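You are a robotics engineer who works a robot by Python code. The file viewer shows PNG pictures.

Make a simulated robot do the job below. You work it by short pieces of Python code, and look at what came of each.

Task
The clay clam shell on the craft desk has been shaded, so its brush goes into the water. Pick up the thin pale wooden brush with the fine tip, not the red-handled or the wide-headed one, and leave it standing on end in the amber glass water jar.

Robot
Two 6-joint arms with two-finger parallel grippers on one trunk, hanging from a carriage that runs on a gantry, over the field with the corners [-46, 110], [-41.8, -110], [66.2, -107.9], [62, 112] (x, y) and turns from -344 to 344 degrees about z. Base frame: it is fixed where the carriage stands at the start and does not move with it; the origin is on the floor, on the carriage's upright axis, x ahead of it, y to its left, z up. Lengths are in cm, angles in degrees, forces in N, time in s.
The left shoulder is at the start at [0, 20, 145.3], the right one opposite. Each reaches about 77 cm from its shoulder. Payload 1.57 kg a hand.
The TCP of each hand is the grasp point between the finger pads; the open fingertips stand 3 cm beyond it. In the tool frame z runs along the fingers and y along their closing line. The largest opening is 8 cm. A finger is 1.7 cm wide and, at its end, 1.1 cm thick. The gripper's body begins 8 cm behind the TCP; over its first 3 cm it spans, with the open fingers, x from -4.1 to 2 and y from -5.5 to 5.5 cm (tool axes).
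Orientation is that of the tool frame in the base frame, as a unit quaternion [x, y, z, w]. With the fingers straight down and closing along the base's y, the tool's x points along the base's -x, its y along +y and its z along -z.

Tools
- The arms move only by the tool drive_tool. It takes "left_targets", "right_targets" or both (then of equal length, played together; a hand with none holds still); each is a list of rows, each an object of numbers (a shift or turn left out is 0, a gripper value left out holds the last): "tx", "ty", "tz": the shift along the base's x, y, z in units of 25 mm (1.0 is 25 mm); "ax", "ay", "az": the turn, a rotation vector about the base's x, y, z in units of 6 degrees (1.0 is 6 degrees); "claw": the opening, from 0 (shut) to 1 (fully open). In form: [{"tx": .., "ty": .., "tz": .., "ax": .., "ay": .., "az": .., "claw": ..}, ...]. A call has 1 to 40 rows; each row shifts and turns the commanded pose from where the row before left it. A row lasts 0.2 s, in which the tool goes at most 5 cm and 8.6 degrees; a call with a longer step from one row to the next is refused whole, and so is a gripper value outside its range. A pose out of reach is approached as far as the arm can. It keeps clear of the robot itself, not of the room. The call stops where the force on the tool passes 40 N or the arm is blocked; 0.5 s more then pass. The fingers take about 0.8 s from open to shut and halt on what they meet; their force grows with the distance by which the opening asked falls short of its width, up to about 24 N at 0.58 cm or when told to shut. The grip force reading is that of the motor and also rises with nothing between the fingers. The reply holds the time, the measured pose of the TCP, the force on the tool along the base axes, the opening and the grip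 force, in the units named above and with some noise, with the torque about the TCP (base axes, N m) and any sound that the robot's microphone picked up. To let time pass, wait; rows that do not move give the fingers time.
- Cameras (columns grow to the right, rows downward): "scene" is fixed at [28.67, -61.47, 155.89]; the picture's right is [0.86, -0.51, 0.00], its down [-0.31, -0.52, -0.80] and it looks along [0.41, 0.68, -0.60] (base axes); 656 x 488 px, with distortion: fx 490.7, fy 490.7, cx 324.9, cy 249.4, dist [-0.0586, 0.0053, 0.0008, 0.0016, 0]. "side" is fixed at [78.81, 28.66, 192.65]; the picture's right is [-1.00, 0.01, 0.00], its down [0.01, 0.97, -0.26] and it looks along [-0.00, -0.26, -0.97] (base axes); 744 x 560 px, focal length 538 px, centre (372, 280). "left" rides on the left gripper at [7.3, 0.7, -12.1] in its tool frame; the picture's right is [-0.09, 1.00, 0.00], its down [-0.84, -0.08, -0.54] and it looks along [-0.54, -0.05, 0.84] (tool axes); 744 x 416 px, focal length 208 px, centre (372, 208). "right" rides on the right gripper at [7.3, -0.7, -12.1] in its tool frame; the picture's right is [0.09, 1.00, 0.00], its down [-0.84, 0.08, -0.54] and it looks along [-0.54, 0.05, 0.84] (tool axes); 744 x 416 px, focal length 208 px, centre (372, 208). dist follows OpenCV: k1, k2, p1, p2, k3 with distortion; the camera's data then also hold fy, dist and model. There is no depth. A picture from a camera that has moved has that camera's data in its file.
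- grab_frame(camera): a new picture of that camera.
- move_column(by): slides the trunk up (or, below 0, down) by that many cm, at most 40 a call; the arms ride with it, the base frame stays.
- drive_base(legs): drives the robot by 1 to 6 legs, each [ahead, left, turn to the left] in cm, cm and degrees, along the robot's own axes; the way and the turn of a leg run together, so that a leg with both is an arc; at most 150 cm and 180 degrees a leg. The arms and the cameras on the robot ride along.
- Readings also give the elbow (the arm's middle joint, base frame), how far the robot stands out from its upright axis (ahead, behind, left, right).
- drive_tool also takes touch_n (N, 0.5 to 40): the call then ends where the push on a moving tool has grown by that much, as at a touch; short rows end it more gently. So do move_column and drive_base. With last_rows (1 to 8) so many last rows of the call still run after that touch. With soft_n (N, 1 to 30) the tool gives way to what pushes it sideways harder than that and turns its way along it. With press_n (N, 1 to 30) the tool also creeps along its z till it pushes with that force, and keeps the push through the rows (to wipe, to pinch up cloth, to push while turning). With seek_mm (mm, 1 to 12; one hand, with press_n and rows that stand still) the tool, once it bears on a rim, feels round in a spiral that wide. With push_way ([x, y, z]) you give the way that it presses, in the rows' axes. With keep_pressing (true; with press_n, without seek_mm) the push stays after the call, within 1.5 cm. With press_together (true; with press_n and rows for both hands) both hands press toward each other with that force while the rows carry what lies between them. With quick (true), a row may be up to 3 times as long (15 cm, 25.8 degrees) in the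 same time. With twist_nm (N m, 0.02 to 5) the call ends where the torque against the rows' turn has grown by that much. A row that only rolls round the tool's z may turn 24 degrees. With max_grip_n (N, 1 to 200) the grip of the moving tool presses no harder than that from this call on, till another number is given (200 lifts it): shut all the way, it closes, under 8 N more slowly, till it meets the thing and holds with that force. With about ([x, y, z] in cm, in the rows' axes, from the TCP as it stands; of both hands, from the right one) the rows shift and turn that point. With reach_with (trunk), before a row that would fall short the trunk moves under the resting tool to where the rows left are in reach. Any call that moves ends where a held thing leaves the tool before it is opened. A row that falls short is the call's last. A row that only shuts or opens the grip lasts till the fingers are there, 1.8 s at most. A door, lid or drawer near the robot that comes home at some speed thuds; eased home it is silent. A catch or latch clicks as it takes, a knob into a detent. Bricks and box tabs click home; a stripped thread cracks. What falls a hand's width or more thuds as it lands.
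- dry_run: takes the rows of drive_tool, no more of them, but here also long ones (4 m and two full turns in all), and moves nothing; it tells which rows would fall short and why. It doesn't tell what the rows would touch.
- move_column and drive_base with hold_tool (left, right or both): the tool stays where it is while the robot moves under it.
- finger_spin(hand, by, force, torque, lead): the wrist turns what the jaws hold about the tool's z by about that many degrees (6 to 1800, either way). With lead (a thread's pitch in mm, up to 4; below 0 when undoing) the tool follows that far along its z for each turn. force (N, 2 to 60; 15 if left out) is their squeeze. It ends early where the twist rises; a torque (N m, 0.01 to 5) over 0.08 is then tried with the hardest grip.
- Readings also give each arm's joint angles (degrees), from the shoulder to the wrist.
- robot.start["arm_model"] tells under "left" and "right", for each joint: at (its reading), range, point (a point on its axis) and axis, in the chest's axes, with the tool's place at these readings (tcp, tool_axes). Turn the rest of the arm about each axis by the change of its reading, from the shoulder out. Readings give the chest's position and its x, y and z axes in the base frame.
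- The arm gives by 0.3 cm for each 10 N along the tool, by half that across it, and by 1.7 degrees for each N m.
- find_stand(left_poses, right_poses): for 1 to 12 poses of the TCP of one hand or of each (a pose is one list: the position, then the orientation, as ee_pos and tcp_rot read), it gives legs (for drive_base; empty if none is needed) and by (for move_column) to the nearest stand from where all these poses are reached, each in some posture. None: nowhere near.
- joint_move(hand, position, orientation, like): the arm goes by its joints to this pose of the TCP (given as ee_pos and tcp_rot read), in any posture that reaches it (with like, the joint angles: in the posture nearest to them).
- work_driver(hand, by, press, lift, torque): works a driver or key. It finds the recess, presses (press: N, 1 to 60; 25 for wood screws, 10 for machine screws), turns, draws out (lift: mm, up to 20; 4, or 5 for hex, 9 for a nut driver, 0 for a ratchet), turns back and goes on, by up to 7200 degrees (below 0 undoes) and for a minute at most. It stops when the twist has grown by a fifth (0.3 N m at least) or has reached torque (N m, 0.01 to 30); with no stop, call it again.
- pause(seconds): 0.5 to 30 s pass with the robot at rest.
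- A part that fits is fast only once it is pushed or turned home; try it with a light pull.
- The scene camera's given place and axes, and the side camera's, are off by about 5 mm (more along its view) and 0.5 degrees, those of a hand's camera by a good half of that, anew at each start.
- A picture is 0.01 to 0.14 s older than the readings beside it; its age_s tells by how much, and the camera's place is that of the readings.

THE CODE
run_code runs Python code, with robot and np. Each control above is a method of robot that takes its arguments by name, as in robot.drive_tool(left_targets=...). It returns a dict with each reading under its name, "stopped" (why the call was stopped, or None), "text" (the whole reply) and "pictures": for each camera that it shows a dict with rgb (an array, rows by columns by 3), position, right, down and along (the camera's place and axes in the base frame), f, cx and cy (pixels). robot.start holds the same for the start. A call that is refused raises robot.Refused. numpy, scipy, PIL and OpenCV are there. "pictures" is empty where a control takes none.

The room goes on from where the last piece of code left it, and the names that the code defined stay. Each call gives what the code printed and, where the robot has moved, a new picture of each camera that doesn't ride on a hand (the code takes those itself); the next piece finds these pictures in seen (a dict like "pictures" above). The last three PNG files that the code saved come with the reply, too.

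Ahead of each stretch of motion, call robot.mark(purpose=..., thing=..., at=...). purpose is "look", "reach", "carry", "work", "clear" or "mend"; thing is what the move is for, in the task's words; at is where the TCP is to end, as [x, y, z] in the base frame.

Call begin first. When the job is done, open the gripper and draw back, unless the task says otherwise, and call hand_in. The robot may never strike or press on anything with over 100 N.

Request:
begin()

```text
The code runs in /workdir/runs/start0.
time_s: 0.0
left_ee_pos: [22.97, 19.98, 91.15]
left_tcp_rot: [0.0, 0.968, 0.0, 0.249]
left_force: [0.5, 0.3, 0.1]
left_moment: [0.02, 0.0, -0.03]
left_finger_gap: 8.03
left_grasp_force: 0.1
left_joint angles: [0.0, -27.2, 0.0, 110.8, -0.1, -54.9, 0.1]
left_elbow: [-10.92, 19.94, 116.82]
right_ee_pos: [43.39, -14.18, 91.21]
right_tcp_rot: [0.001, 1.0, 0.0, 0.003]
right_force: [-0.2, 0.2, 0.6]
right_moment: [0.01, 0.01, 0.0]
right_finger_gap: 7.97
right_grasp_force: 0.1
right_joint angles: [-7.4, 53.1, 0.0, 2.3, 0.0, -55.0, 7.4]
right_elbow: [26.04, -16.57, 130.03]
trunk travel left (down, up): [-61.3, 2.3]
robot x, y, heading: [0.04, -0.0, -0.1]
stands out: [47.5, 16.2, 26.3, 27.0]
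chest position: [-0.02, 0.07, 145.33]
chest axes: [[1.0, 0.0, 0.0], [0.0, 1.0, 0.0], [0.0, 0.0, 1.0]]
at 0 s; pictures: scene, side
```

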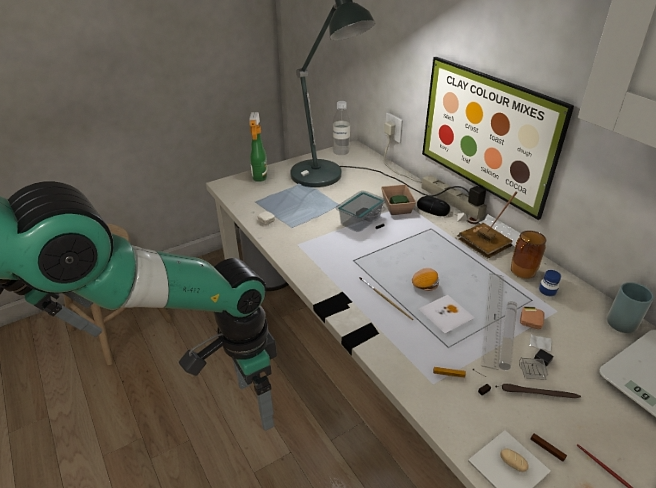

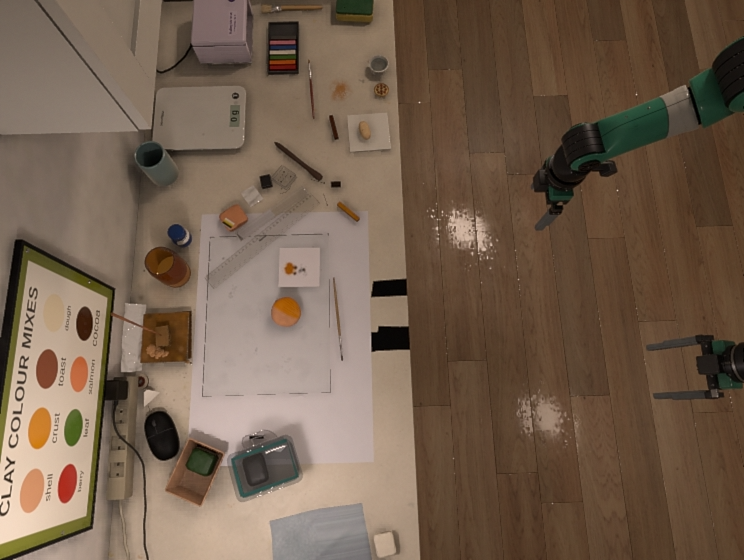

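```python
from PIL import Image
import cv2
P=robot.start['pictures']
print(robot.start.keys())
for k,p in P.items():
    print(k,{a:b for a,b in p.items() if a!='rgb'})
print(robot.start['arm_model'])
def crop(p,box,s,name):
    im=Image.fromarray(p['rgb'] if isinstance(p,dict) else p).crop(box)
    im=im.resize((im.width*s,im.height*s),Image.BICUBIC); im.save(name)
crop(P['scene'],(340,210,580,350),5,'a.png')
crop(P['side'],(120,220,380,380),5,'b.png')
```

```text
dict_keys(['stopped', 'text', 'time_s', 'left_ee_pos', 'left_tcp_rot', 'left_force', 'left_moment', 'left_finger_gap', 'left_grasp_force', 'left_joint angles', 'left_elbow', 'right_ee_pos', 'right_tcp_rot', 'right_force', 'right_moment', 'right_finger_gap', 'right_grasp_force', 'right_joint angles', 'right_elbow', 'trunk travel left (down, up)', 'robot x, y, heading', 'stands out', 'chest position', 'chest axes', 'pictures', 'arm_model'])
scene {'position': array([ 28.67, -61.47, 155.89]), 'right': array([ 0.8582, -0.5133,  0.    ]), 'down': array([-0.3098, -0.5178, -0.7974]), 'along': array([ 0.4094,  0.6843, -0.6034]), 'f': 490.7, 'cx': 324.9, 'cy': 249.4, 'fy': 490.7, 'dist': array([-0.0586,  0.0053,  0.0008,  0.0016,  0.    ]), 'model': 'radial', 'age_s': 0.036}
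right {'position': array([ 36.07, -14.98, 103.18]), 'right': array([-9.120e-02,  9.959e-01,  7.000e-04]), 'down': array([0.8334, 0.0759, 0.5474]), 'along': array([ 0.545 ,  0.0506, -0.8369]), 'f': 208.2, 'cx': 372.0, 'cy': 208.0, 'age_s': 0.031}
left {'position': array([10.92, 20.55, 98.29]), 'right': array([0.0796, 0.9958, 0.0447]), 'down': array([ 0.4734, -0.0772,  0.8774]), 'along': array([ 0.8772, -0.0487, -0.4775]), 'f': 208.2, 'cx': 372.0, 'cy': 208.0, 'age_s': 0.027}
side {'position': array([ 78.81,  28.66, 192.65]), 'right': array([-0.9999,  0.0132,  0.    ]), 'down': array([ 0.0127,  0.9665, -0.2562]), 'along': array([-0.0034, -0.2562, -0.9666]), 'f': 538.3, 'cx': 372.0, 'cy': 280.0, 'age_s': 0.04}
{'left': {'at': [-0.03, -27.2, 0.0, 110.83, -0.09, -54.87, 0.07], 'range': [[-107.0, 107.0], [-66.0, 124.0], [0.0, 0.0], [2.0, 147.0], [-164.0, 164.0], [-55.0, 115.0], [-172.0, 172.0]], 'point': [[0.0, 19.96, 9.52], [0.0, 19.96, 0.0], [-4.15, 19.96, -8.08], [-10.88, 19.96, -28.47], [-3.77, 19.96, -32.62], [12.12, 19.95, -34.4], [15.48, 19.96, -40.53]], 'axis': [[0.0, 0.0, 1.0], [-0.0005, -1.0, 0.0], [0.0, 0.0, 0.0], [-0.0005, -1.0, 0.0], [-0.9938, 0.0004, 0.1111], [-0.0006, -1.0, -0.0016], [-0.481, -0.0011, 0.8767]], 'slides': [False, False, False, False, False, False, False], 'tcp': [22.94, 19.98, -54.12], 'tool_axes': [[-0.8767, 0.0, -0.481], [-0.0005, 1.0, 0.001], [0.481, 0.0011, -0.8767]]}, 'right': {'at': [-7.41, 53.08, 0.0, 2.29, 0.0, -55.0, 7.41], 'range': [[-107.0, 107.0], [-66.0, 124.0], [0.0, 0.0], [2.0, 147.0], [-164.0, 164.0], [-55.0, 115.0], [-172.0, 172.0]], 'point': [[0.0, -19.96, 9.52], [0.0, -19.96, 0.0], [7.2, -19.02, -5.46], [26.0, -16.58, -15.52], [30.26, -16.02, -22.55], [43.3, -14.33, -31.63], [43.35, -14.32, -38.63]], 'axis': [[0.0, 0.0, -1.0],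 [0.1289, -0.9917, 0.0], [0.0, 0.0, 0.0], [0.1289, -0.9917, 0.0], [0.8159, 0.1061, -0.5683], [0.129, -0.9916, 0.0], [0.0064, 0.0008, -1.0]], 'slides': [False, False, False, False, False, False, False], 'tcp': [43.45, -14.31, -54.13], 'tool_axes': [[-1.0, 0.0, -0.0064], [0.0, 1.0, 0.0008], [0.0064, 0.0008, -1.0]]}}
at 0 s; pictures: a.png, b.png
```

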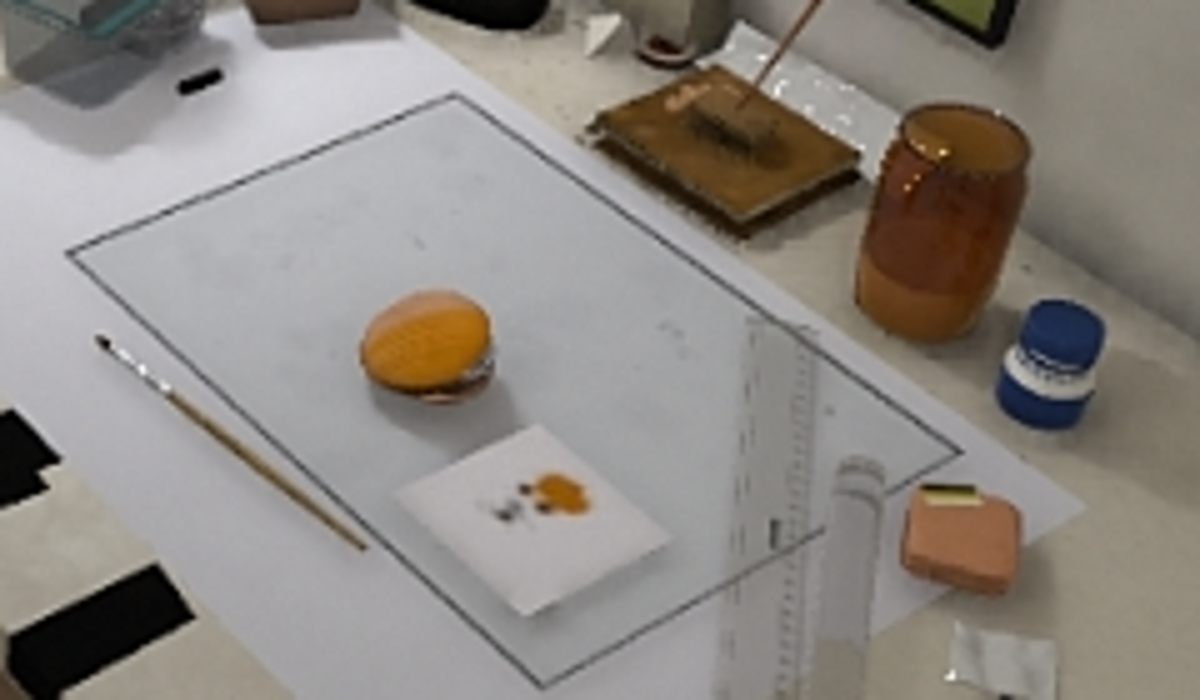

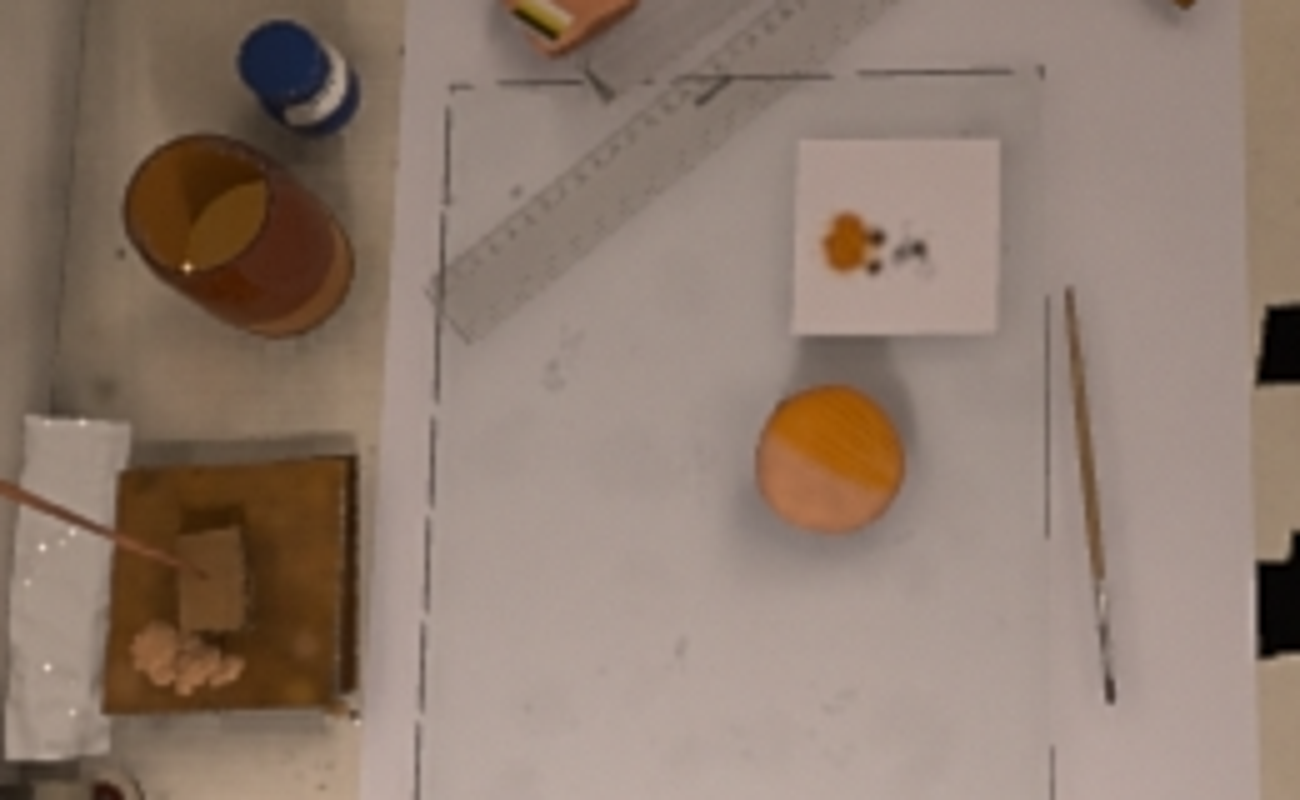

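```python
def ray(p,uv):
    u,v=uv
    if 'dist' in p:
        K=np.array([[p['f'],0,p['cx']],[0,p.get('fy',p['f']),p['cy']],[0,0,1]])
        x,y=cv2.undistortPoints(np.array([[[u,v]]],float),K,np.array(p['dist']))[0,0]
    else:
        x,y=(u-p['cx'])/p['f'],(v-p['cy'])/p['f']
    d=x*p['right']+y*p['down']+p['along']
    return np.array(p['position'],float),d/np.linalg.norm(d)
def tri(*obs):
    A=np.zeros((3,3));b=np.zeros(3);rs=[]
    for p,uv in obs:
        o,d=ray(p,uv);M=np.eye(3)-np.outer(d,d);A+=M;b+=M@o;rs.append((o,M))
    X=np.linalg.solve(A,b)
    return X.round(2),[round(float(np.linalg.norm(M@(X-o))),2) for o,M in rs]
def onz(p,uv,z):
    o,d=ray(p,uv);return (o+d*(z-o[2])/d[2]).round(2)
def proj(p,X):
    v=np.array(X,float)-p['position'];x,y=v@p['right']/(v@p['along']),v@p['down']/(v@p['along'])
    if 'dist' in p:
        k1,k2,p1,p2,k3=p['dist'];r=x*x+y*y;s=1+k1*r+k2*r*r
        x,y=x*s+2*p1*x*y+p2*(r+2*x*x),y*s+p1*(r+2*y*y)+2*p2*x*y
    return np.array([p['cx']+p['f']*x,p['cy']+p['f']*y])
sc,sd=P['scene'],P['side']
A=lambda u,v:(340+u/5-.5,210+v/5-.5)
B=lambda u,v:(120+u/5-.5,220+v/5-.5)
pts={'tip':((98,338),(1111,702)),'end':((367,549),(1069,288)),'ferr':((170,396),(1099,580)),
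'tileC1':((543,687),(1042,68)),'tileC2':((962,452),(451,87)),'rim':((965,140),(197,204)),
'card1':((394,494),(997,332)),'card2':((539,423),(792,335)),'card3':((671,539),(799,141)),'card4':((526,616),(1000,139)),
'tape':((160,564),(1258,384)),'tape2':((195,619),(1267,306)),'blue':((1064,320),(282,60)),'stick0':((742,103),(208,577))}
for k,(a,b) in pts.items(): print(k,*tri((sc,A(*a)),(sd,B(*b))))
print('tileC3',tri((sc,A(67,254)),(sd,(330,392.5))),'tileC4',tri((sc,A(457,94)),(sd,(202.5,395.5))))
print('sticktop',tri((sc,(516,192)),(sd,(113,314))))
crop(sd,(140,0,420,230),4,'a.png')
Image.fromarray(np.vstack([P['left']['rgb'],P['right']['rgb']])).save('b.png')
crop(sc,(400,0,656,350),3,'c.png')
```

```text
tip [85.05 15.5  75.22] [0.19, 0.19]
end [87.1  -3.23 75.25] [0.04, 0.04]
ferr [85.63 10.11 75.13] [0.14, 0.14]
tileC1 [ 88.38 -13.75  75.25] [0.07, 0.07]
tileC2 [115.63 -13.17  75.49] [0.04, 0.04]
rim [122.39  -4.33  86.1 ] [0.06, 0.06]
card1 [90.32 -1.18 75.45] [0.02, 0.02]
card2 [99.47 -1.1  75.6 ] [0.06, 0.06]
card3 [ 99.4  -10.23  75.55] [0.11, 0.11]
card4 [ 90.32 -10.31  75.47] [0.01, 0.01]
tape [78.63  1.23 74.83] [0.02, 0.02]
tape2 [78.11 -2.37 74.77] [0.1, 0.1]
blue [121.49 -12.63  80.86] [0.07, 0.07]
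stick0 [123.39  10.    79.31] [0.11, 0.11]
tileC3 (array([87.62, 22.35, 74.94]), [0.12, 0.12]) tileC4 (array([114.75,  22.64,  75.5 ]), [0.1, 0.1])
sticktop (array([128.31,   7.8 ,  91.05]), [0.04, 0.04])
at 0 s; pictures: a.png, b.png, c.png
```

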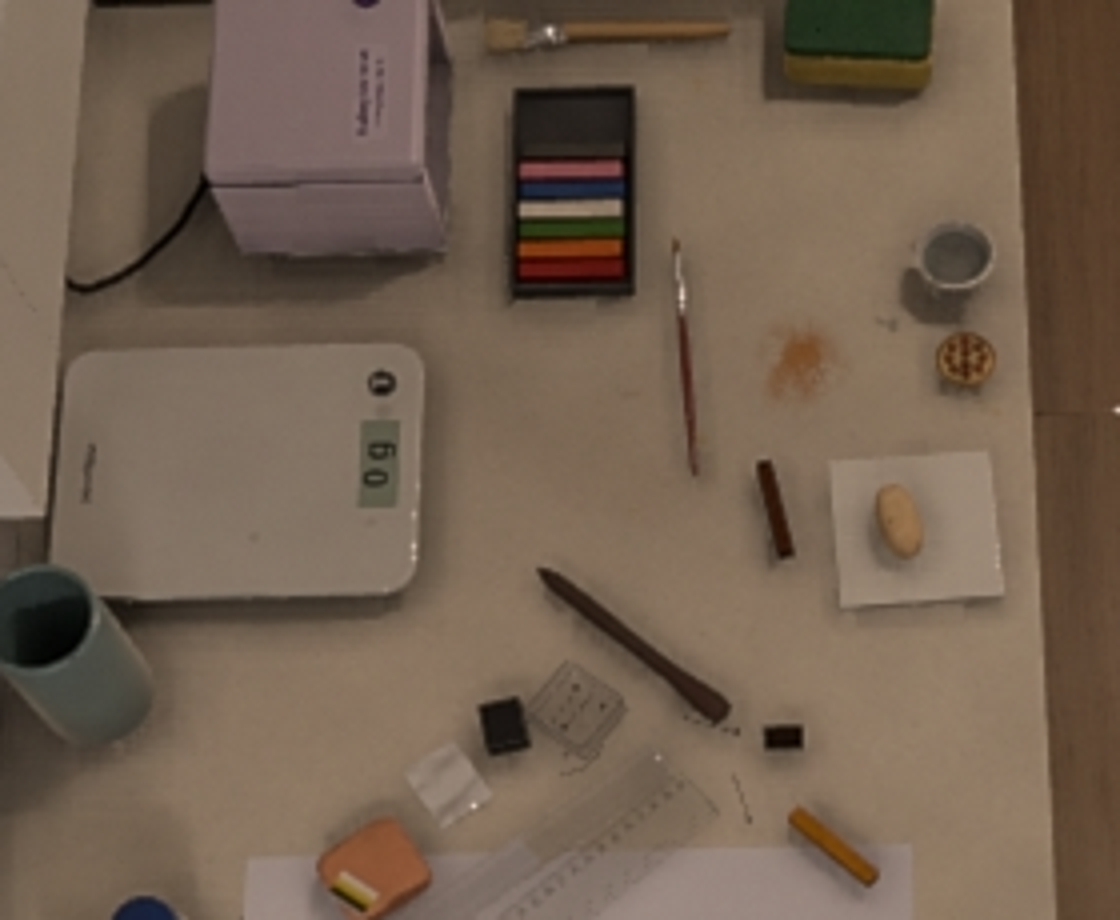

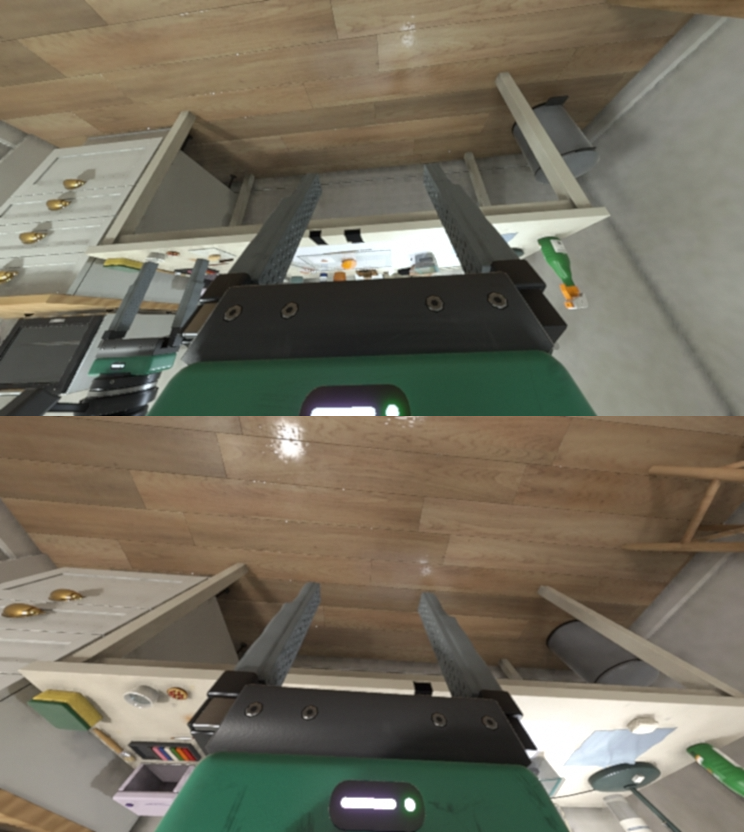

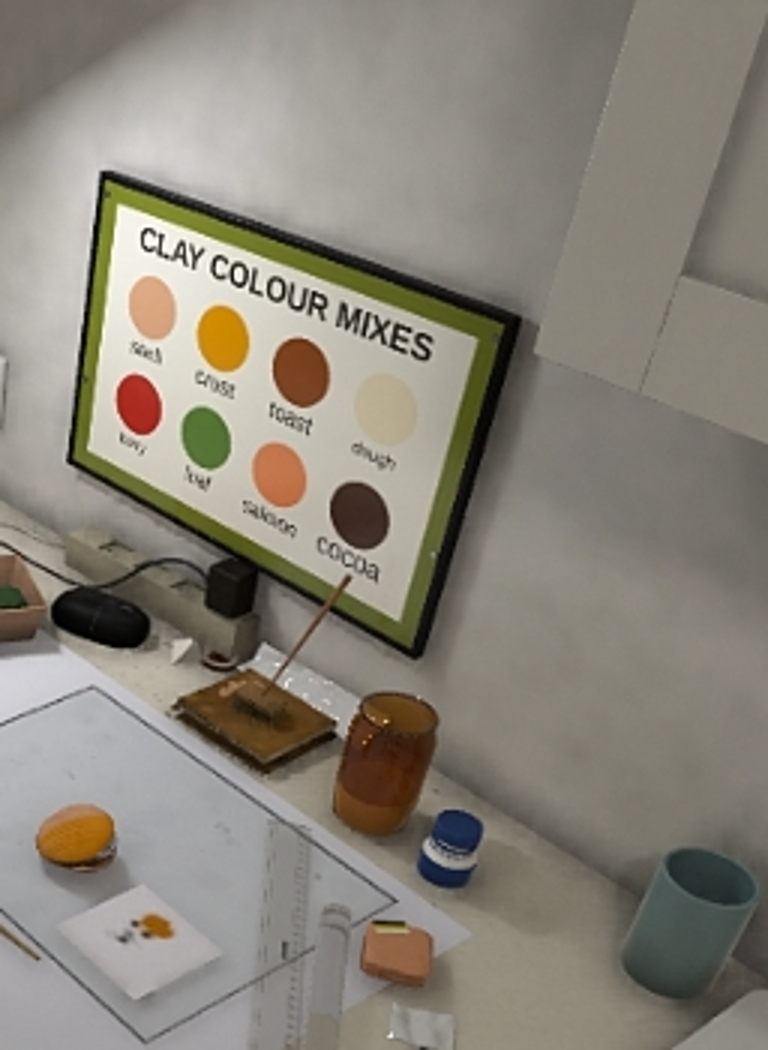

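```python
from scipy.spatial.transform import Rotation as Rot
from scipy.optimize import least_squares
print('cab corner',tri((sc,(400+535/3,352/3)),(sd,(140+42/4,517/4))), tri((sc,(400+535/3,352/3)),(sd,(0,134))))
print('poster',tri((sc,(400+520/3,318/3)),(sd,(17,240))),tri((sc,(400+420/3,657/3)),(sd,(115,288))))
print('desk edge',[onz(sd,uv,75) for uv in [(394,5),(402,200),(410,350),(419,550)]])
print('wall',[onz(sd,uv,75) for uv in [(135,235),(131,300)]])
print('lamp base',onz(sc,(316,173),76),'lamp head',[onz(sc,(351,20),z) for z in (120,125,130,135)])
# rim fit
rimA=[A(*q) for q in [(901,127),(915,108),(945,102),(985,108),(1018,124),(1031,148),(1018,170),(985,177),(945,170),(912,151)]]
rimB=[B(*q) for q in [(125,207),(140,163),(195,134),(245,152),(268,200),(250,248),(195,272),(145,253)]]
def res(x):
    return [np.linalg.norm((lambda o,d:o+d*(x[2]-o[2])/d[2])(*ray(p,uv))[:2]-x[:2])-x[3] for p,L in((sc,rimA),(sd,rimB)) for uv in L]
r=least_squares(res,[122,-4,86,3]);print('rim',r.x,np.abs(r.fun).max()); jar=r.x
def overlay(p,box,s,curves,name):
    im=np.array(Image.fromarray(p['rgb']).crop(box).resize(((box[2]-box[0])*s,(box[3]-box[1])*s),Image.BICUBIC))
    for C in curves:
        for X in C:
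            u=(proj(p,X)+.5-np.array(box[:2]))*s; cv2.circle(im,(int(u[0]),int(u[1])),1,(0,255,255),-1)
    Image.fromarray(im).save(name)
circ=lambda z,r:[(jar[0]+r*np.cos(a),jar[1]+r*np.sin(a),z) for a in np.linspace(0,6.283,40)]
cs=[circ(jar[2],jar[3]),circ(75.3,3.4),circ(79,3.4)]
overlay(sc,(495,220,565,290),12,cs,'a.png');overlay(sd,(135,235,205,300),12,cs,'b.png')

M=robot.start['arm_model']
def fk(h,q):
    m=M[h];R=np.eye(3);t=np.zeros(3);pts=[]
    for i in range(7):
        a=np.array(m['axis'][i]);p=np.array(m['point'][i]);pts.append(R@p+t)
        if np.linalg.norm(a)<.5: continue
        Ri=Rot.from_rotvec(a/np.linalg.norm(a)*np.radians(q[i]-m['at'][i])).as_matrix()
        t=t+R@(p-Ri@p);R=R@Ri
    return R@np.array(m['tcp'])+t,R@np.array(m['tool_axes']).T,pts
def ik(h,pos,Rm,stand,q0):
    x,y,hd,z=stand;Rb=Rot.from_euler('z',hd,degrees=True).as_matrix()
    p=Rb.T@(np.array(pos)-[x,y,z]);Rt=Rb.T@Rm;idx=[0,1,3,4,5,6]
    rg=np.array(M[h]['range'])[idx]
    def f(v):
        q=np.zeros(7);q[idx]=v;a,b,_=fk(h,q)
        return np.r_[a-p,20*Rot.from_matrix(b@Rt.T).as_rotvec()]
    s=least_squares(f,np.clip(np.array(q0,float)[idx],rg[:,0]+.1,rg[:,1]-.1),bounds=(rg[:,0],rg[:,1]))
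    q=np.zeros(7);q[idx]=s.x;return q.round(1),round(float(np.linalg.norm(s.fun)),2)
tip=np.array([85.05,15.5,75.25]);end=np.array([87.1,-3.23,75.25]);t=(tip-end)/np.linalg.norm(tip-end)
def Rhp(head,pitch): # pitch: degrees of the fingers up from straight down
    return (Rot.from_euler('z',head,degrees=True)*Rot.from_euler('y',180-pitch,degrees=True)).as_matrix()
hg=np.degrees(np.arctan2(-t[1],-t[0]));print(hg,Rhp(hg,0).round(2))
G=end+4.5*t;G[2]=78.05
Rp=Rhp(-20,75);tipP=np.array([jar[0],jar[1],76])+1.4*np.array([-np.cos(np.radians(20)),np.sin(np.radians(20)),0])
PL=tipP-14.3*Rp[:,0]-2.8*Rp[:,2];print(G,PL)
for st in [(61,10,-75),(62,8,-75),(62,8,-80),(62,6,-70)]:
  for z in(145.3,141,137,133):
    print(st,z,*[ik('left',p,R_,(*st,z),[0,0,0,50,0,0,0]) for p,R_ in((G,Rhp(hg,0)),(PL+[0,0,12.5],Rp),(PL,Rp))])
Q=lambda R_:list(Rot.from_matrix(R_).as_quat())
poses=[[float(v) for v in list(p)+Q(R_)] for p,R_ in((G,Rhp(hg,0)),(PL+[0,0,12.5],Rp),(PL,Rp))]
print(robot.find_stand(left_poses=poses)['text']);print(robot.find_stand(right_poses=poses)['text'])
```

```text
cab corner (array([110.6 , -13.16, 122.5 ]), [0.1, 0.1]) (array([126.92,  -8.23, 121.3 ]), [5.83, 5.83])
poster (array([131.92,   1.35, 115.87]), [0.04, 0.04]) (array([131.49,   1.04,  85.29]), [0.25, 0.25])
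desk edge [array([ 71.67, -76.84,  75.  ]), array([ 71.08, -21.91,  75.  ]), array([70.3 , 13.41, 75.  ]), array([69.75, 53.34, 75.  ])]
wall [array([133.05, -14.01,  75.  ]), array([132.41,   1.4 ,  75.  ])]
lamp base [102.4   67.69  76.  ] lamp head [array([124.6 ,  82.26, 120.  ]), array([111.24,  62.24, 125.  ]), array([ 97.87,  42.21, 130.  ]), array([ 84.51,  22.19, 135.  ])]
rim [122.3799301   -4.36154462  86.18330426   3.07853844] 0.23890710769294232
-83.75383476834357 [[-0.11  0.99  0.  ]
 [ 0.99  0.11 -0.  ]
 [-0.   -0.   -1.  ]]
[86.61039846  1.2432863  78.05      ] [122.00078295  -4.22354634  90.53743264]
(61, 10, -75) 145.3 (array([  9.4, -13.8,   0. ,  71.6,   0. , -55. , -18.2]), 1.26) (array([ 45.7,  -3.6,   0. ,  87. , -46.5, -12.4,  48.3]), 0.0) (array([45.8, 20.4,  0. , 14.4, 13.7, 40.2, -8.1]), 0.36)
(61, 10, -75) 141 (array([  9.4, -22.3,   0. ,  86.3,   0. , -55. , -18.2]), 3.69) (array([ 45.7,  -4.9,   0. ,  98.9, -25.7, -21.2,  26.6]), 0.0) (array([ 45.7,   4.7,   0. ,  55.1,  31.4,  17.4, -27.7]), 0.0)
(61, 10, -75) 137 (array([  9.5, -29.4,   0. ,  98.5,   0. , -55. , -18.2]), 5.57) (array([ 45.7,  -4.8,   0. , 108.5, -18.1, -30.1,  18.2]), 0.0) (array([ 45.7,  -0.6,   0. ,  72.9,  74.7,   9.3, -72. ]), 0.0)
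(61, 10, -75) 133 (array([  9.5, -35.8,   0. , 109.3,   0. , -55. , -18.2]), 7.21) (array([ 45.7,  -3.4,   0. , 116.9, -14.2, -39.5,  13.5]), 0.0) (array([ 45.7,  -3.5,   0. ,  86.4, -48.2, -12.1,  50. ]), 0.0)
(62, 8, -75) 145.3 (array([  9.1, -17.6,   0. ,  74.9,   0. , -55. , -17.9]), 1.03) (array([ 48.9,  -7. ,   0. ,  90.5, -34.7, -10.4,  35.9]), 0.0) (array([48.9, 13.1,  0. , 26.9, 10.2, 35.5, -6.8]), 0.0)
(62, 8, -75) 141 (array([  9.1, -25.9,   0. ,  89.1,   0. , -55. , -17.9]), 3.34) (array([ 48.9,  -8.3,   0. , 102.3, -17.6, -20. ,  18.2]), 0.0) (array([ 48.9,   0.7,   0. ,  60.1,  23. ,  15.3, -20.7]), 0.0)
(62, 8, -75) 137 (array([  9.1, -32.8,   0. , 100.8,   0. , -55. , -17.9]), 5.13) (array([ 48.9,  -8.2,   0. , 111.9, -12.2, -29.3,  12.2]), 0.0) (array([ 48.9,  -4.1,   0. ,  76.8,  69.3,   6.3, -67.6]), 0.0)
(62, 8, -75) 133 (array([  9.1, -39.2,   0. , 111.5,   0. , -55. , -17.9]), 6.69) (array([ 48.9,  -6.8,   0. , 120.4,  -9.4, -39. ,   8.9]), 0.0) (array([ 48.9,  -6.9,   0. ,  89.9, -36.3, -10. ,  37.5]), 0.0)
(62, 8, -80) 145.3 (array([ 15.9, -20.2,   0. ,  77.1,   0. , -55. , -19.6]), 0.8) (array([ 57.5,  -8.9,   0. ,  92.4, -16.1,  -8.8,  16.5]), 0.0) (array([57.5,  9.1,  0. , 33.6,  4.5, 32.4, -3.2]), 0.0)
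(62, 8, -80) 141 (array([ 15.9, -28.4,   0. ,  90.9,   0. , -55. , -19.6]), 3.03) (array([ 57.5, -10.3,   0. , 104.2,  -7.5, -19. ,   7.7]), 0.0) (array([57.5, -1.4,  0. , 62.6, 10. , 14. , -9.1]), 0.0)
(62, 8, -80) 137 (array([ 15.9, -35.3,   0. , 102.4,   0. , -55. , -19.6]), 4.76) (array([ 57.5, -10.2,   0. , 113.7,  -5.1, -28.7,   5.1]), 0.0) (array([ 57.5,  -6.1,   0. ,  78.8,  47. ,   3.3, -46.3]), 0.0)
(62, 8, -80) 133 (array([ 15.9, -41.7,   0. , 112.9,   0. , -55. , -19.6]), 6.27) (array([ 57.5,  -8.8,   0. , 122.3,  -3.9, -38.6,   3.7]), 0.0) (array([ 57.5,  -8.8,   0. ,  91.8, -17. ,  -8.3,  17.5]), 0.0)
(62, 6, -70) 145.3 (array([  6.8, -17.7,   0. ,  75. ,   0. , -55. , -20.6]), 1.02) (array([ 45.2,  -6.4,   0. ,  89.9, -28.5,  -9.7,  29.4]), 0.0) (array([45.2, 14.7,  0. , 23.7,  7.7, 36.7, -5. ]), 0.0)
(62, 6, -70) 141 (array([  6.8, -26. ,   0. ,  89.1,   0. , -55. , -20.6]), 3.32) (array([ 45.2,  -7.7,   0. , 101.7, -13.9, -19.6,  14.4]), 0.0) (array([ 45.2,   1.4,   0. ,  59.2,  18.1,  15. , -16.3]), 0.0)
(62, 6, -70) 137 (array([  6.8, -33. ,   0. , 100.9,   0. , -55. , -20.6]), 5.11) (array([ 45.2,  -7.6,   0. , 111.3,  -9.5, -29.1,   9.6]), 0.0) (array([ 45.2,  -3.5,   0. ,  76.1,  63.4,   5.2, -62.1]), 0.0)
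(62, 6, -70) 133 (array([  6.8, -39.4,   0. , 111.5,   0. , -55. , -20.6]), 6.67) (array([ 45.2,  -6.2,   0. , 119.8,  -7.4, -38.8,   7. ]), 0.0) (array([ 45.2,  -6.3,   0. ,  89.3, -29.9,  -9.3,  30.9]), 0.0)
legs: [[64.09, -15.21, 0.0], [0.0, 0.0, -60.0]]
by: -10.0
legs: [[63.51, 14.78, 0.0], [0.0, 0.0, 60.0]]
by: -10.0
at 0 s; pictures: scene, side, a.png, b.png
```

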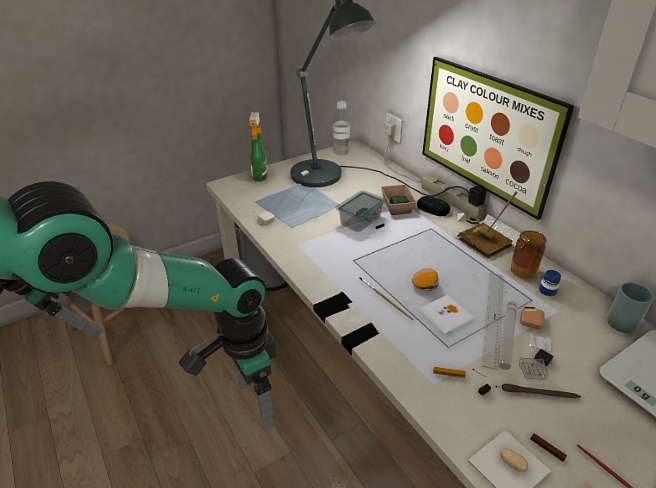

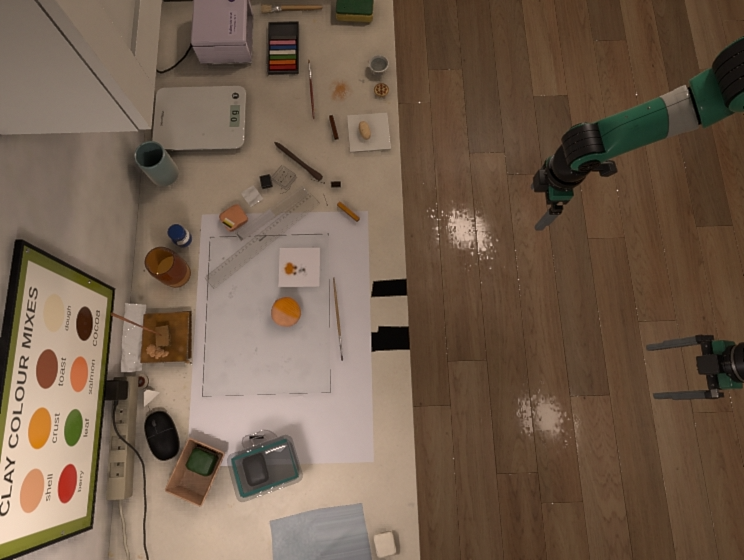

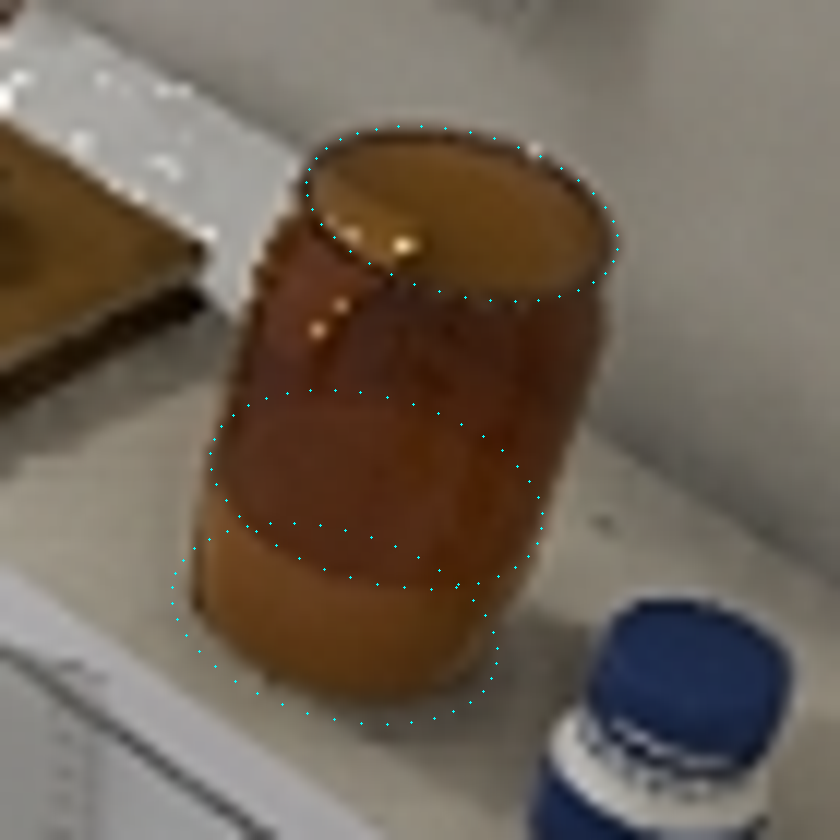

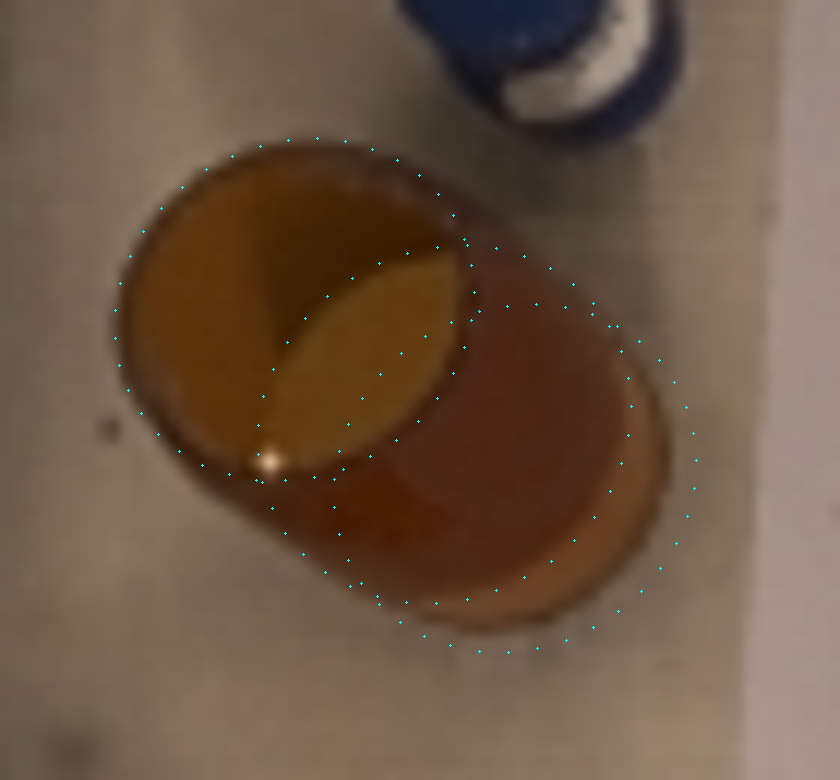

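```python
def shoulder(st):
    a=np.radians(st[2]);return np.array([st[0]-19.96*np.sin(a),st[1]+19.96*np.cos(a)])
for st in [(62,12,-75),(62,14,-75),(62,16,-75),(62,12,-70),(62,14,-70),(62,16,-70)]:
    S=shoulder(st);hd=np.degrees(np.arctan2(*(jar[:2]-S)[::-1]));Rp=Rhp(hd,77)
    u=np.array([np.cos(np.radians(hd)),np.sin(np.radians(hd)),0])
    PL=np.array([jar[0],jar[1],76])-1.1*u-14.3*Rp[:,0]-2.8*Rp[:,2]
    print(st,S.round(1),np.linalg.norm(S-G[:2]).round(1),round(hd,1))
    for dz in(-1,0,2,4): print('   g',dz,*ik('left',G+[0,0,dz],Rhp(hg,0),(*st,145.3),[0,0,0,50,0,-30,0]))
    print('   hover',*ik('left',PL+[0,0,12],Rp,(*st,145.3),[40,0,0,80,0,-10,0]))
```

```text
(62, 12, -75) [81.3 17.2] 16.8 -27.6
   g -1 [  3.5  -9.1   0.   65.5   0.  -55.  -12.3] 0.68
   g 0 [  3.5 -11.1   0.   69.1   0.  -55.  -12.3] 1.36
   g 2 [  3.5 -15.3   0.   76.3   0.  -55.  -12.3] 2.61
   g 4 [  3.5 -19.2   0.   83.2   0.  -55.  -12.3] 3.74
   hover [47.4 -4.   0.  84.3  0.  -3.4 -0. ] 0.0
(62, 14, -75) [81.3 19.2] 18.7 -29.8
   g -1 [  1.6  -5.4   0.   61.8   0.  -55.  -10.3] 0.7
   g 0 [  1.6  -7.4   0.   65.3   0.  -55.  -10.3] 1.43
   g 2 [  1.6 -11.7   0.   72.8   0.  -55.  -10.3] 2.76
   g 4 [  1.6 -15.8   0.   80.1   0.  -55.  -10.3] 3.94
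   hover [45.2 -2.1  0.  82.3  0.  -3.2 -0. ] 0.0
(62, 16, -75) [81.3 21.2] 20.6 -31.8
   g -1 [ -0.   -1.4   0.   57.5   0.  -55.   -8.7] 0.63
   g 0 [ -0.   -3.3   0.   61.    0.  -55.   -8.7] 1.41
   g 2 [ -0.   -7.7   0.   68.7   0.  -55.   -8.7] 2.83
   g 4 [ -0.  -12.1   0.   76.5   0.  -55.   -8.7] 4.09
   hover [43.2 -0.1  0.  80.1  0.  -3.  -0. ] 0.0
(62, 12, -70) [80.8 18.8] 18.5 -29.1
   g -1 [ -1.6  -5.8   0.   62.1   0.  -55.  -12.2] 0.7
   g 0 [ -1.6  -7.8   0.   65.7   0.  -55.  -12.2] 1.43
   g 2 [ -1.6 -12.    0.   73.2   0.  -55.  -12.2] 2.75
   g 4 [ -1.6 -16.1   0.   80.4   0.  -55.  -12.2] 3.93
   hover [40.9 -1.5  0.  81.7  0.  -3.2 -0. ] 0.0
(62, 14, -70) [80.8 20.8] 20.4 -31.2
   g -1 [ -3.4  -1.8   0.   57.9   0.  -55.  -10.4] 0.64
   g 0 [ -3.4  -3.7   0.   61.4   0.  -55.  -10.4] 1.42
   g 2 [ -3.4  -8.1   0.   69.2   0.  -55.  -10.4] 2.83
   g 4 [ -3.4 -12.4   0.   76.9   0.  -55.  -10.4] 4.08
   hover [38.8  0.4  0.  79.5  0.  -2.9 -0. ] 0.0
(62, 16, -70) [80.8 22.8] 22.4 -33.2
   g -1 [ -4.8   2.4   0.   53.2   0.  -55.   -8.9] 0.46
   g 0 [ -4.8   0.7   0.   56.4   0.  -55.   -8.9] 1.29
   g 2 [ -4.8  -3.7   0.   64.3   0.  -55.   -8.9] 2.82
   g 4 [ -4.8  -8.3   0.   72.6   0.  -55.   -8.9] 4.17
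   hover [36.8  2.5  0.  77.   0.  -2.5 -0. ] 0.0
at 0 s; pictures: none, as the robot has not moved
```

```python
th=np.radians(-74.9);D=np.array([61-.04,19.]);a=-th/2+np.radians(.1)
leg=np.array([[np.cos(a),-np.sin(a)],[np.sin(a),np.cos(a)]])@D*(th/2)/np.sin(th/2)
robot.mark(purpose='reach',thing='thin pale wooden brush',at=[86.3,2.0,91.2])
r=robot.drive_base(legs=[[float(leg[0]),float(leg[1]),-74.9]]);print(r['text'])
L1=robot.grab_frame(camera='left')['pictures']['left'];crop(L1,(0,0,744,416),2,'a.png')
```

```text
time_s: 3.9
left_ee_pos: [86.27, 2.56, 91.26]
left_tcp_rot: [0.585, 0.772, -0.149, 0.198]
left_force: [-0.4, 1.4, 0.0]
left_moment: [-0.01, -0.02, 0.03]
left_finger_gap: 8.03
left_grasp_force: 0.1
left_joint angles: [0.0, -27.2, 0.0, 110.8, -0.1, -54.9, 0.1]
left_elbow: [77.06, 35.0, 116.78]
right_ee_pos: [58.64, -26.3, 91.21]
right_tcp_rot: [0.605, 0.796, -0.002, 0.003]
right_force: [0.7, -1.1, 0.4]
right_moment: [-0.01, -0.03, -0.01]
right_finger_gap: 7.97
right_grasp_force: 0.1
right_joint angles: [-7.4, 53.1, 0.0, 2.3, 0.0, -55.0, 7.4]
right_elbow: [52.02, -10.46, 129.71]
trunk travel left (down, up): [-61.3, 2.3]
robot x, y, heading: [60.83, 19.39, -74.4]
stands out: [47.5, 16.1, 26.3, 27.0]
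chest position: [60.85, 19.37, 145.41]
chest axes: [[0.2697, -0.9629, 0.0], [0.9629, 0.2697, 0.0], [0.0, 0.0, 1.0]]
cut short: leg 1
at 4 s; pictures: scene, side, a.png
```

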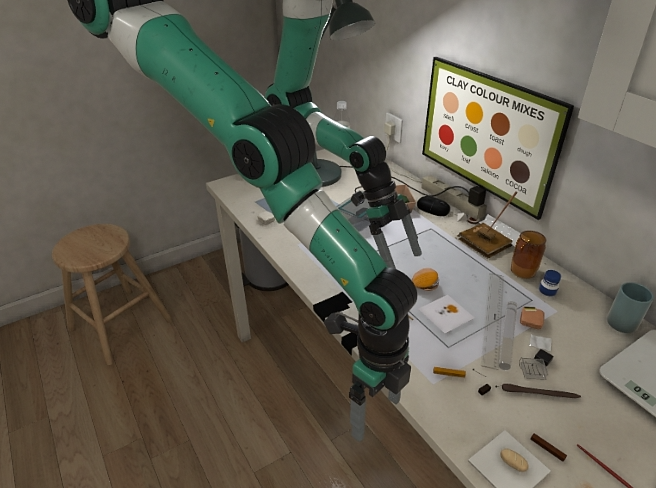

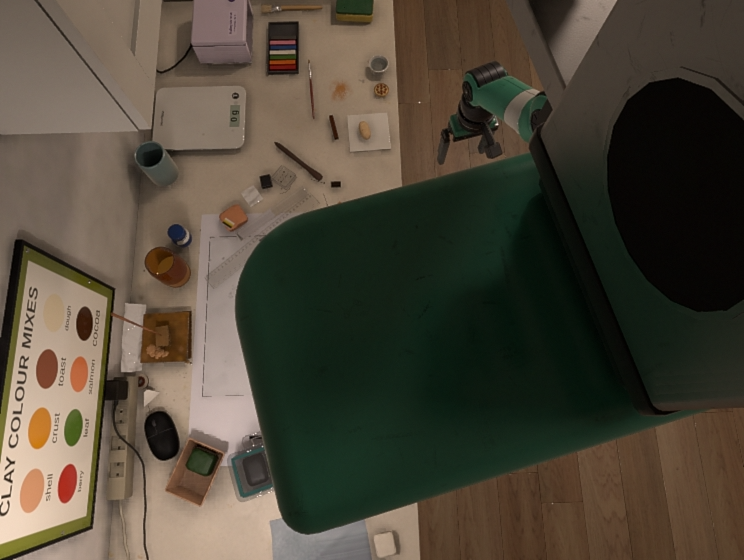

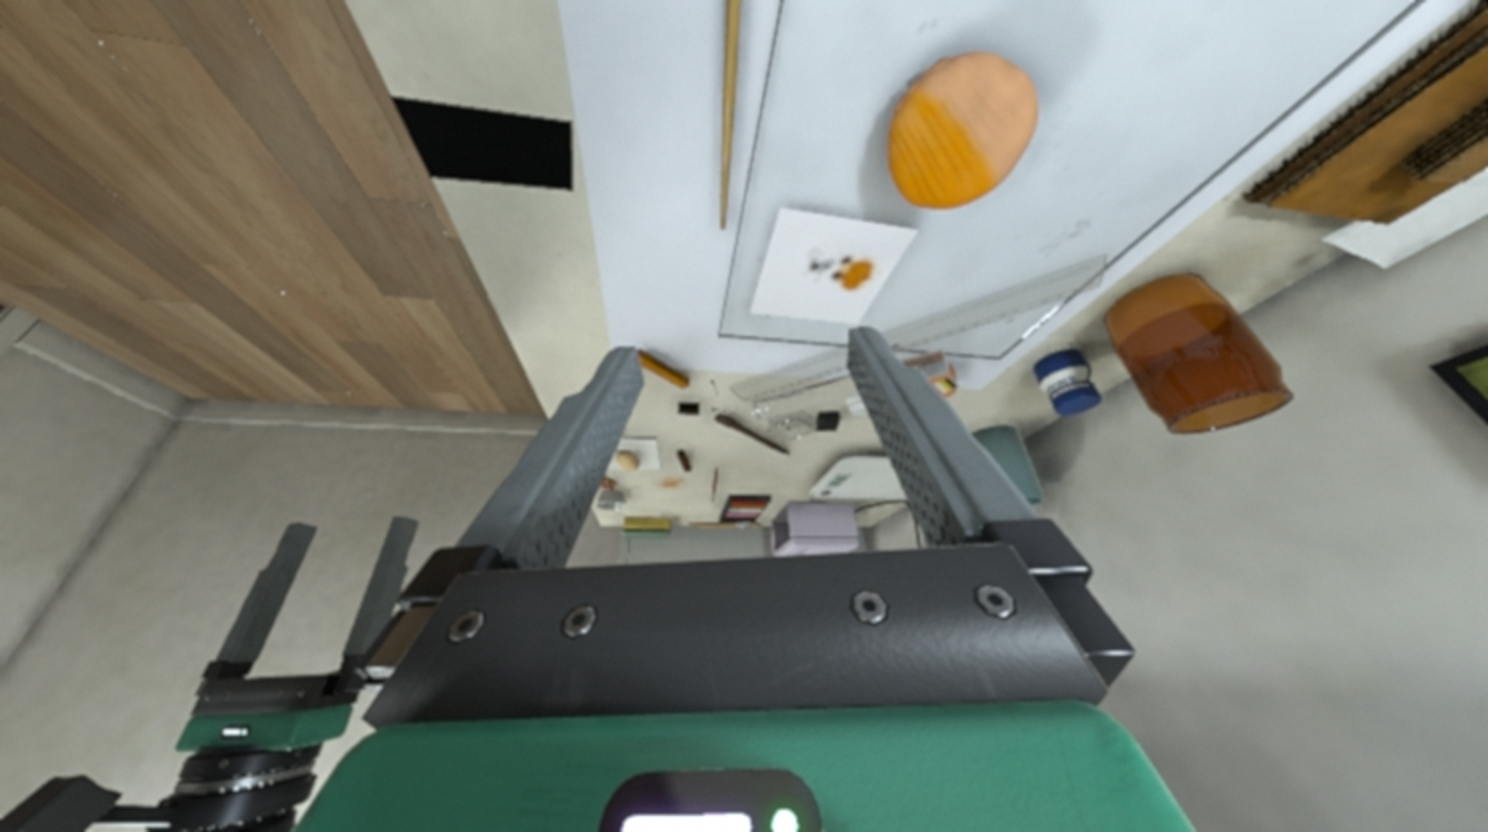

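```python
def avg(cam,n=5):
    ps=[robot.grab_frame(camera=cam)['pictures'][cam] for _ in range(n)]
    p=dict(ps[0]);p['rgb']=np.mean([q['rgb'] for q in ps],0).round().astype(np.uint8)
    for k in('position','right','down','along'):p[k]=np.mean([q[k] for q in ps],0)
    return p
L1=avg('left');print({a:b for a,b in L1.items() if a!='rgb'})
C=lambda u,v:(u/2-.5,v/2-.5)
for k,uv in {'end':(723,229),'tileC1':(719,336),'tileC2':(1000,358),'card1':(781,208),'card2':(917,230),'card3':(857,325),'card4':(750,314),'tape':(572,122),'tape2':(573,191)}.items():
    a,b=pts[k];X0=tri((sc,A(*a)),(sd,B(*b)))[0]
    print(k,X0,'hand onz',onz(L1,C(*uv),X0[2]),'tri3',*tri((sc,A(*a)),(sd,B(*b)),(L1,C(*uv))))
crop(L1,(320,0,460,180),7,'a.png')
overlay(L1,(530,120,670,230),8,[circ(jar[2],jar[3]),circ(75.3,2.95)],'b.png')
def pose(r,h='left'): return np.array(r[h+'_ee_pos']),Rot.from_quat(r[h+'_tcp_rot']).as_matrix()
p0,R0=pose(r)
def ftips(p,R_,gap): return [[p+R_@np.array([x,s*(gap/2+y),3]) for x in np.linspace(-.85,.85,5) for y in (0,1.1)] for s in(-1,1)]
S1=avg('scene');overlay(S1,(360,210,440,280),12,ftips(p0,R0,8),'c.png')
print([ (2*proj(L1,p0+R0@np.array([x,y,3]))).round() for y in(-4,4) for x in(.85,-.85)])
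```

```text
{'position': array([83.69, 14.6 , 98.29]), 'right': array([0.9801, 0.1936, 0.0455]), 'down': array([ 0.0533, -0.4759,  0.878 ]), 'along': array([ 0.1916, -0.8579, -0.4766]), 'f': 208.2, 'cx': 372.0, 'cy': 208.0, 'age_s': 0.039}
end [87.1  -3.23 75.25] hand onz [86.74 -2.59 75.25] tri3 [87.04 -3.11 74.98] [0.18, 0.23, 0.35]
tileC1 [ 88.38 -13.75  75.25] hand onz [ 87.94 -12.95  75.25] tri3 [ 88.31 -13.68  74.96] [0.19, 0.25, 0.37]
tileC2 [115.63 -13.17  75.49] hand onz [114.89 -12.13  75.49] tri3 [115.83 -13.07  75.04] [0.23, 0.24, 0.27]
card1 [90.32 -1.18 75.45] hand onz [89.93 -0.46 75.45] tri3 [90.3  -1.03 75.1 ] [0.21, 0.25, 0.37]
card2 [99.47 -1.1  75.6 ] hand onz [98.93 -0.42 75.6 ] tri3 [99.51 -0.98 75.22] [0.2, 0.25, 0.32]
card3 [ 99.4  -10.23  75.55] hand onz [99.01 -9.6  75.55] tri3 [ 99.43 -10.17  75.27] [0.14, 0.23, 0.23]
card4 [ 90.32 -10.31  75.47] hand onz [89.95 -9.69 75.47] tri3 [ 90.28 -10.24  75.22] [0.2, 0.14, 0.29]
tape [78.63  1.23 74.83] hand onz [78.37  1.98 74.83] tri3 [78.56  1.45 74.59] [0.2, 0.29, 0.45]
tape2 [78.11 -2.37 74.77] hand onz [77.83 -1.85 74.77] tri3 [78.02 -2.23 74.62] [0.08, 0.28, 0.34]
[array([638., 357.]), array([647., 394.]), array([842., 339.]), array([841., 378.])]
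at 4 s; pictures: a.png, b.png, c.png
```

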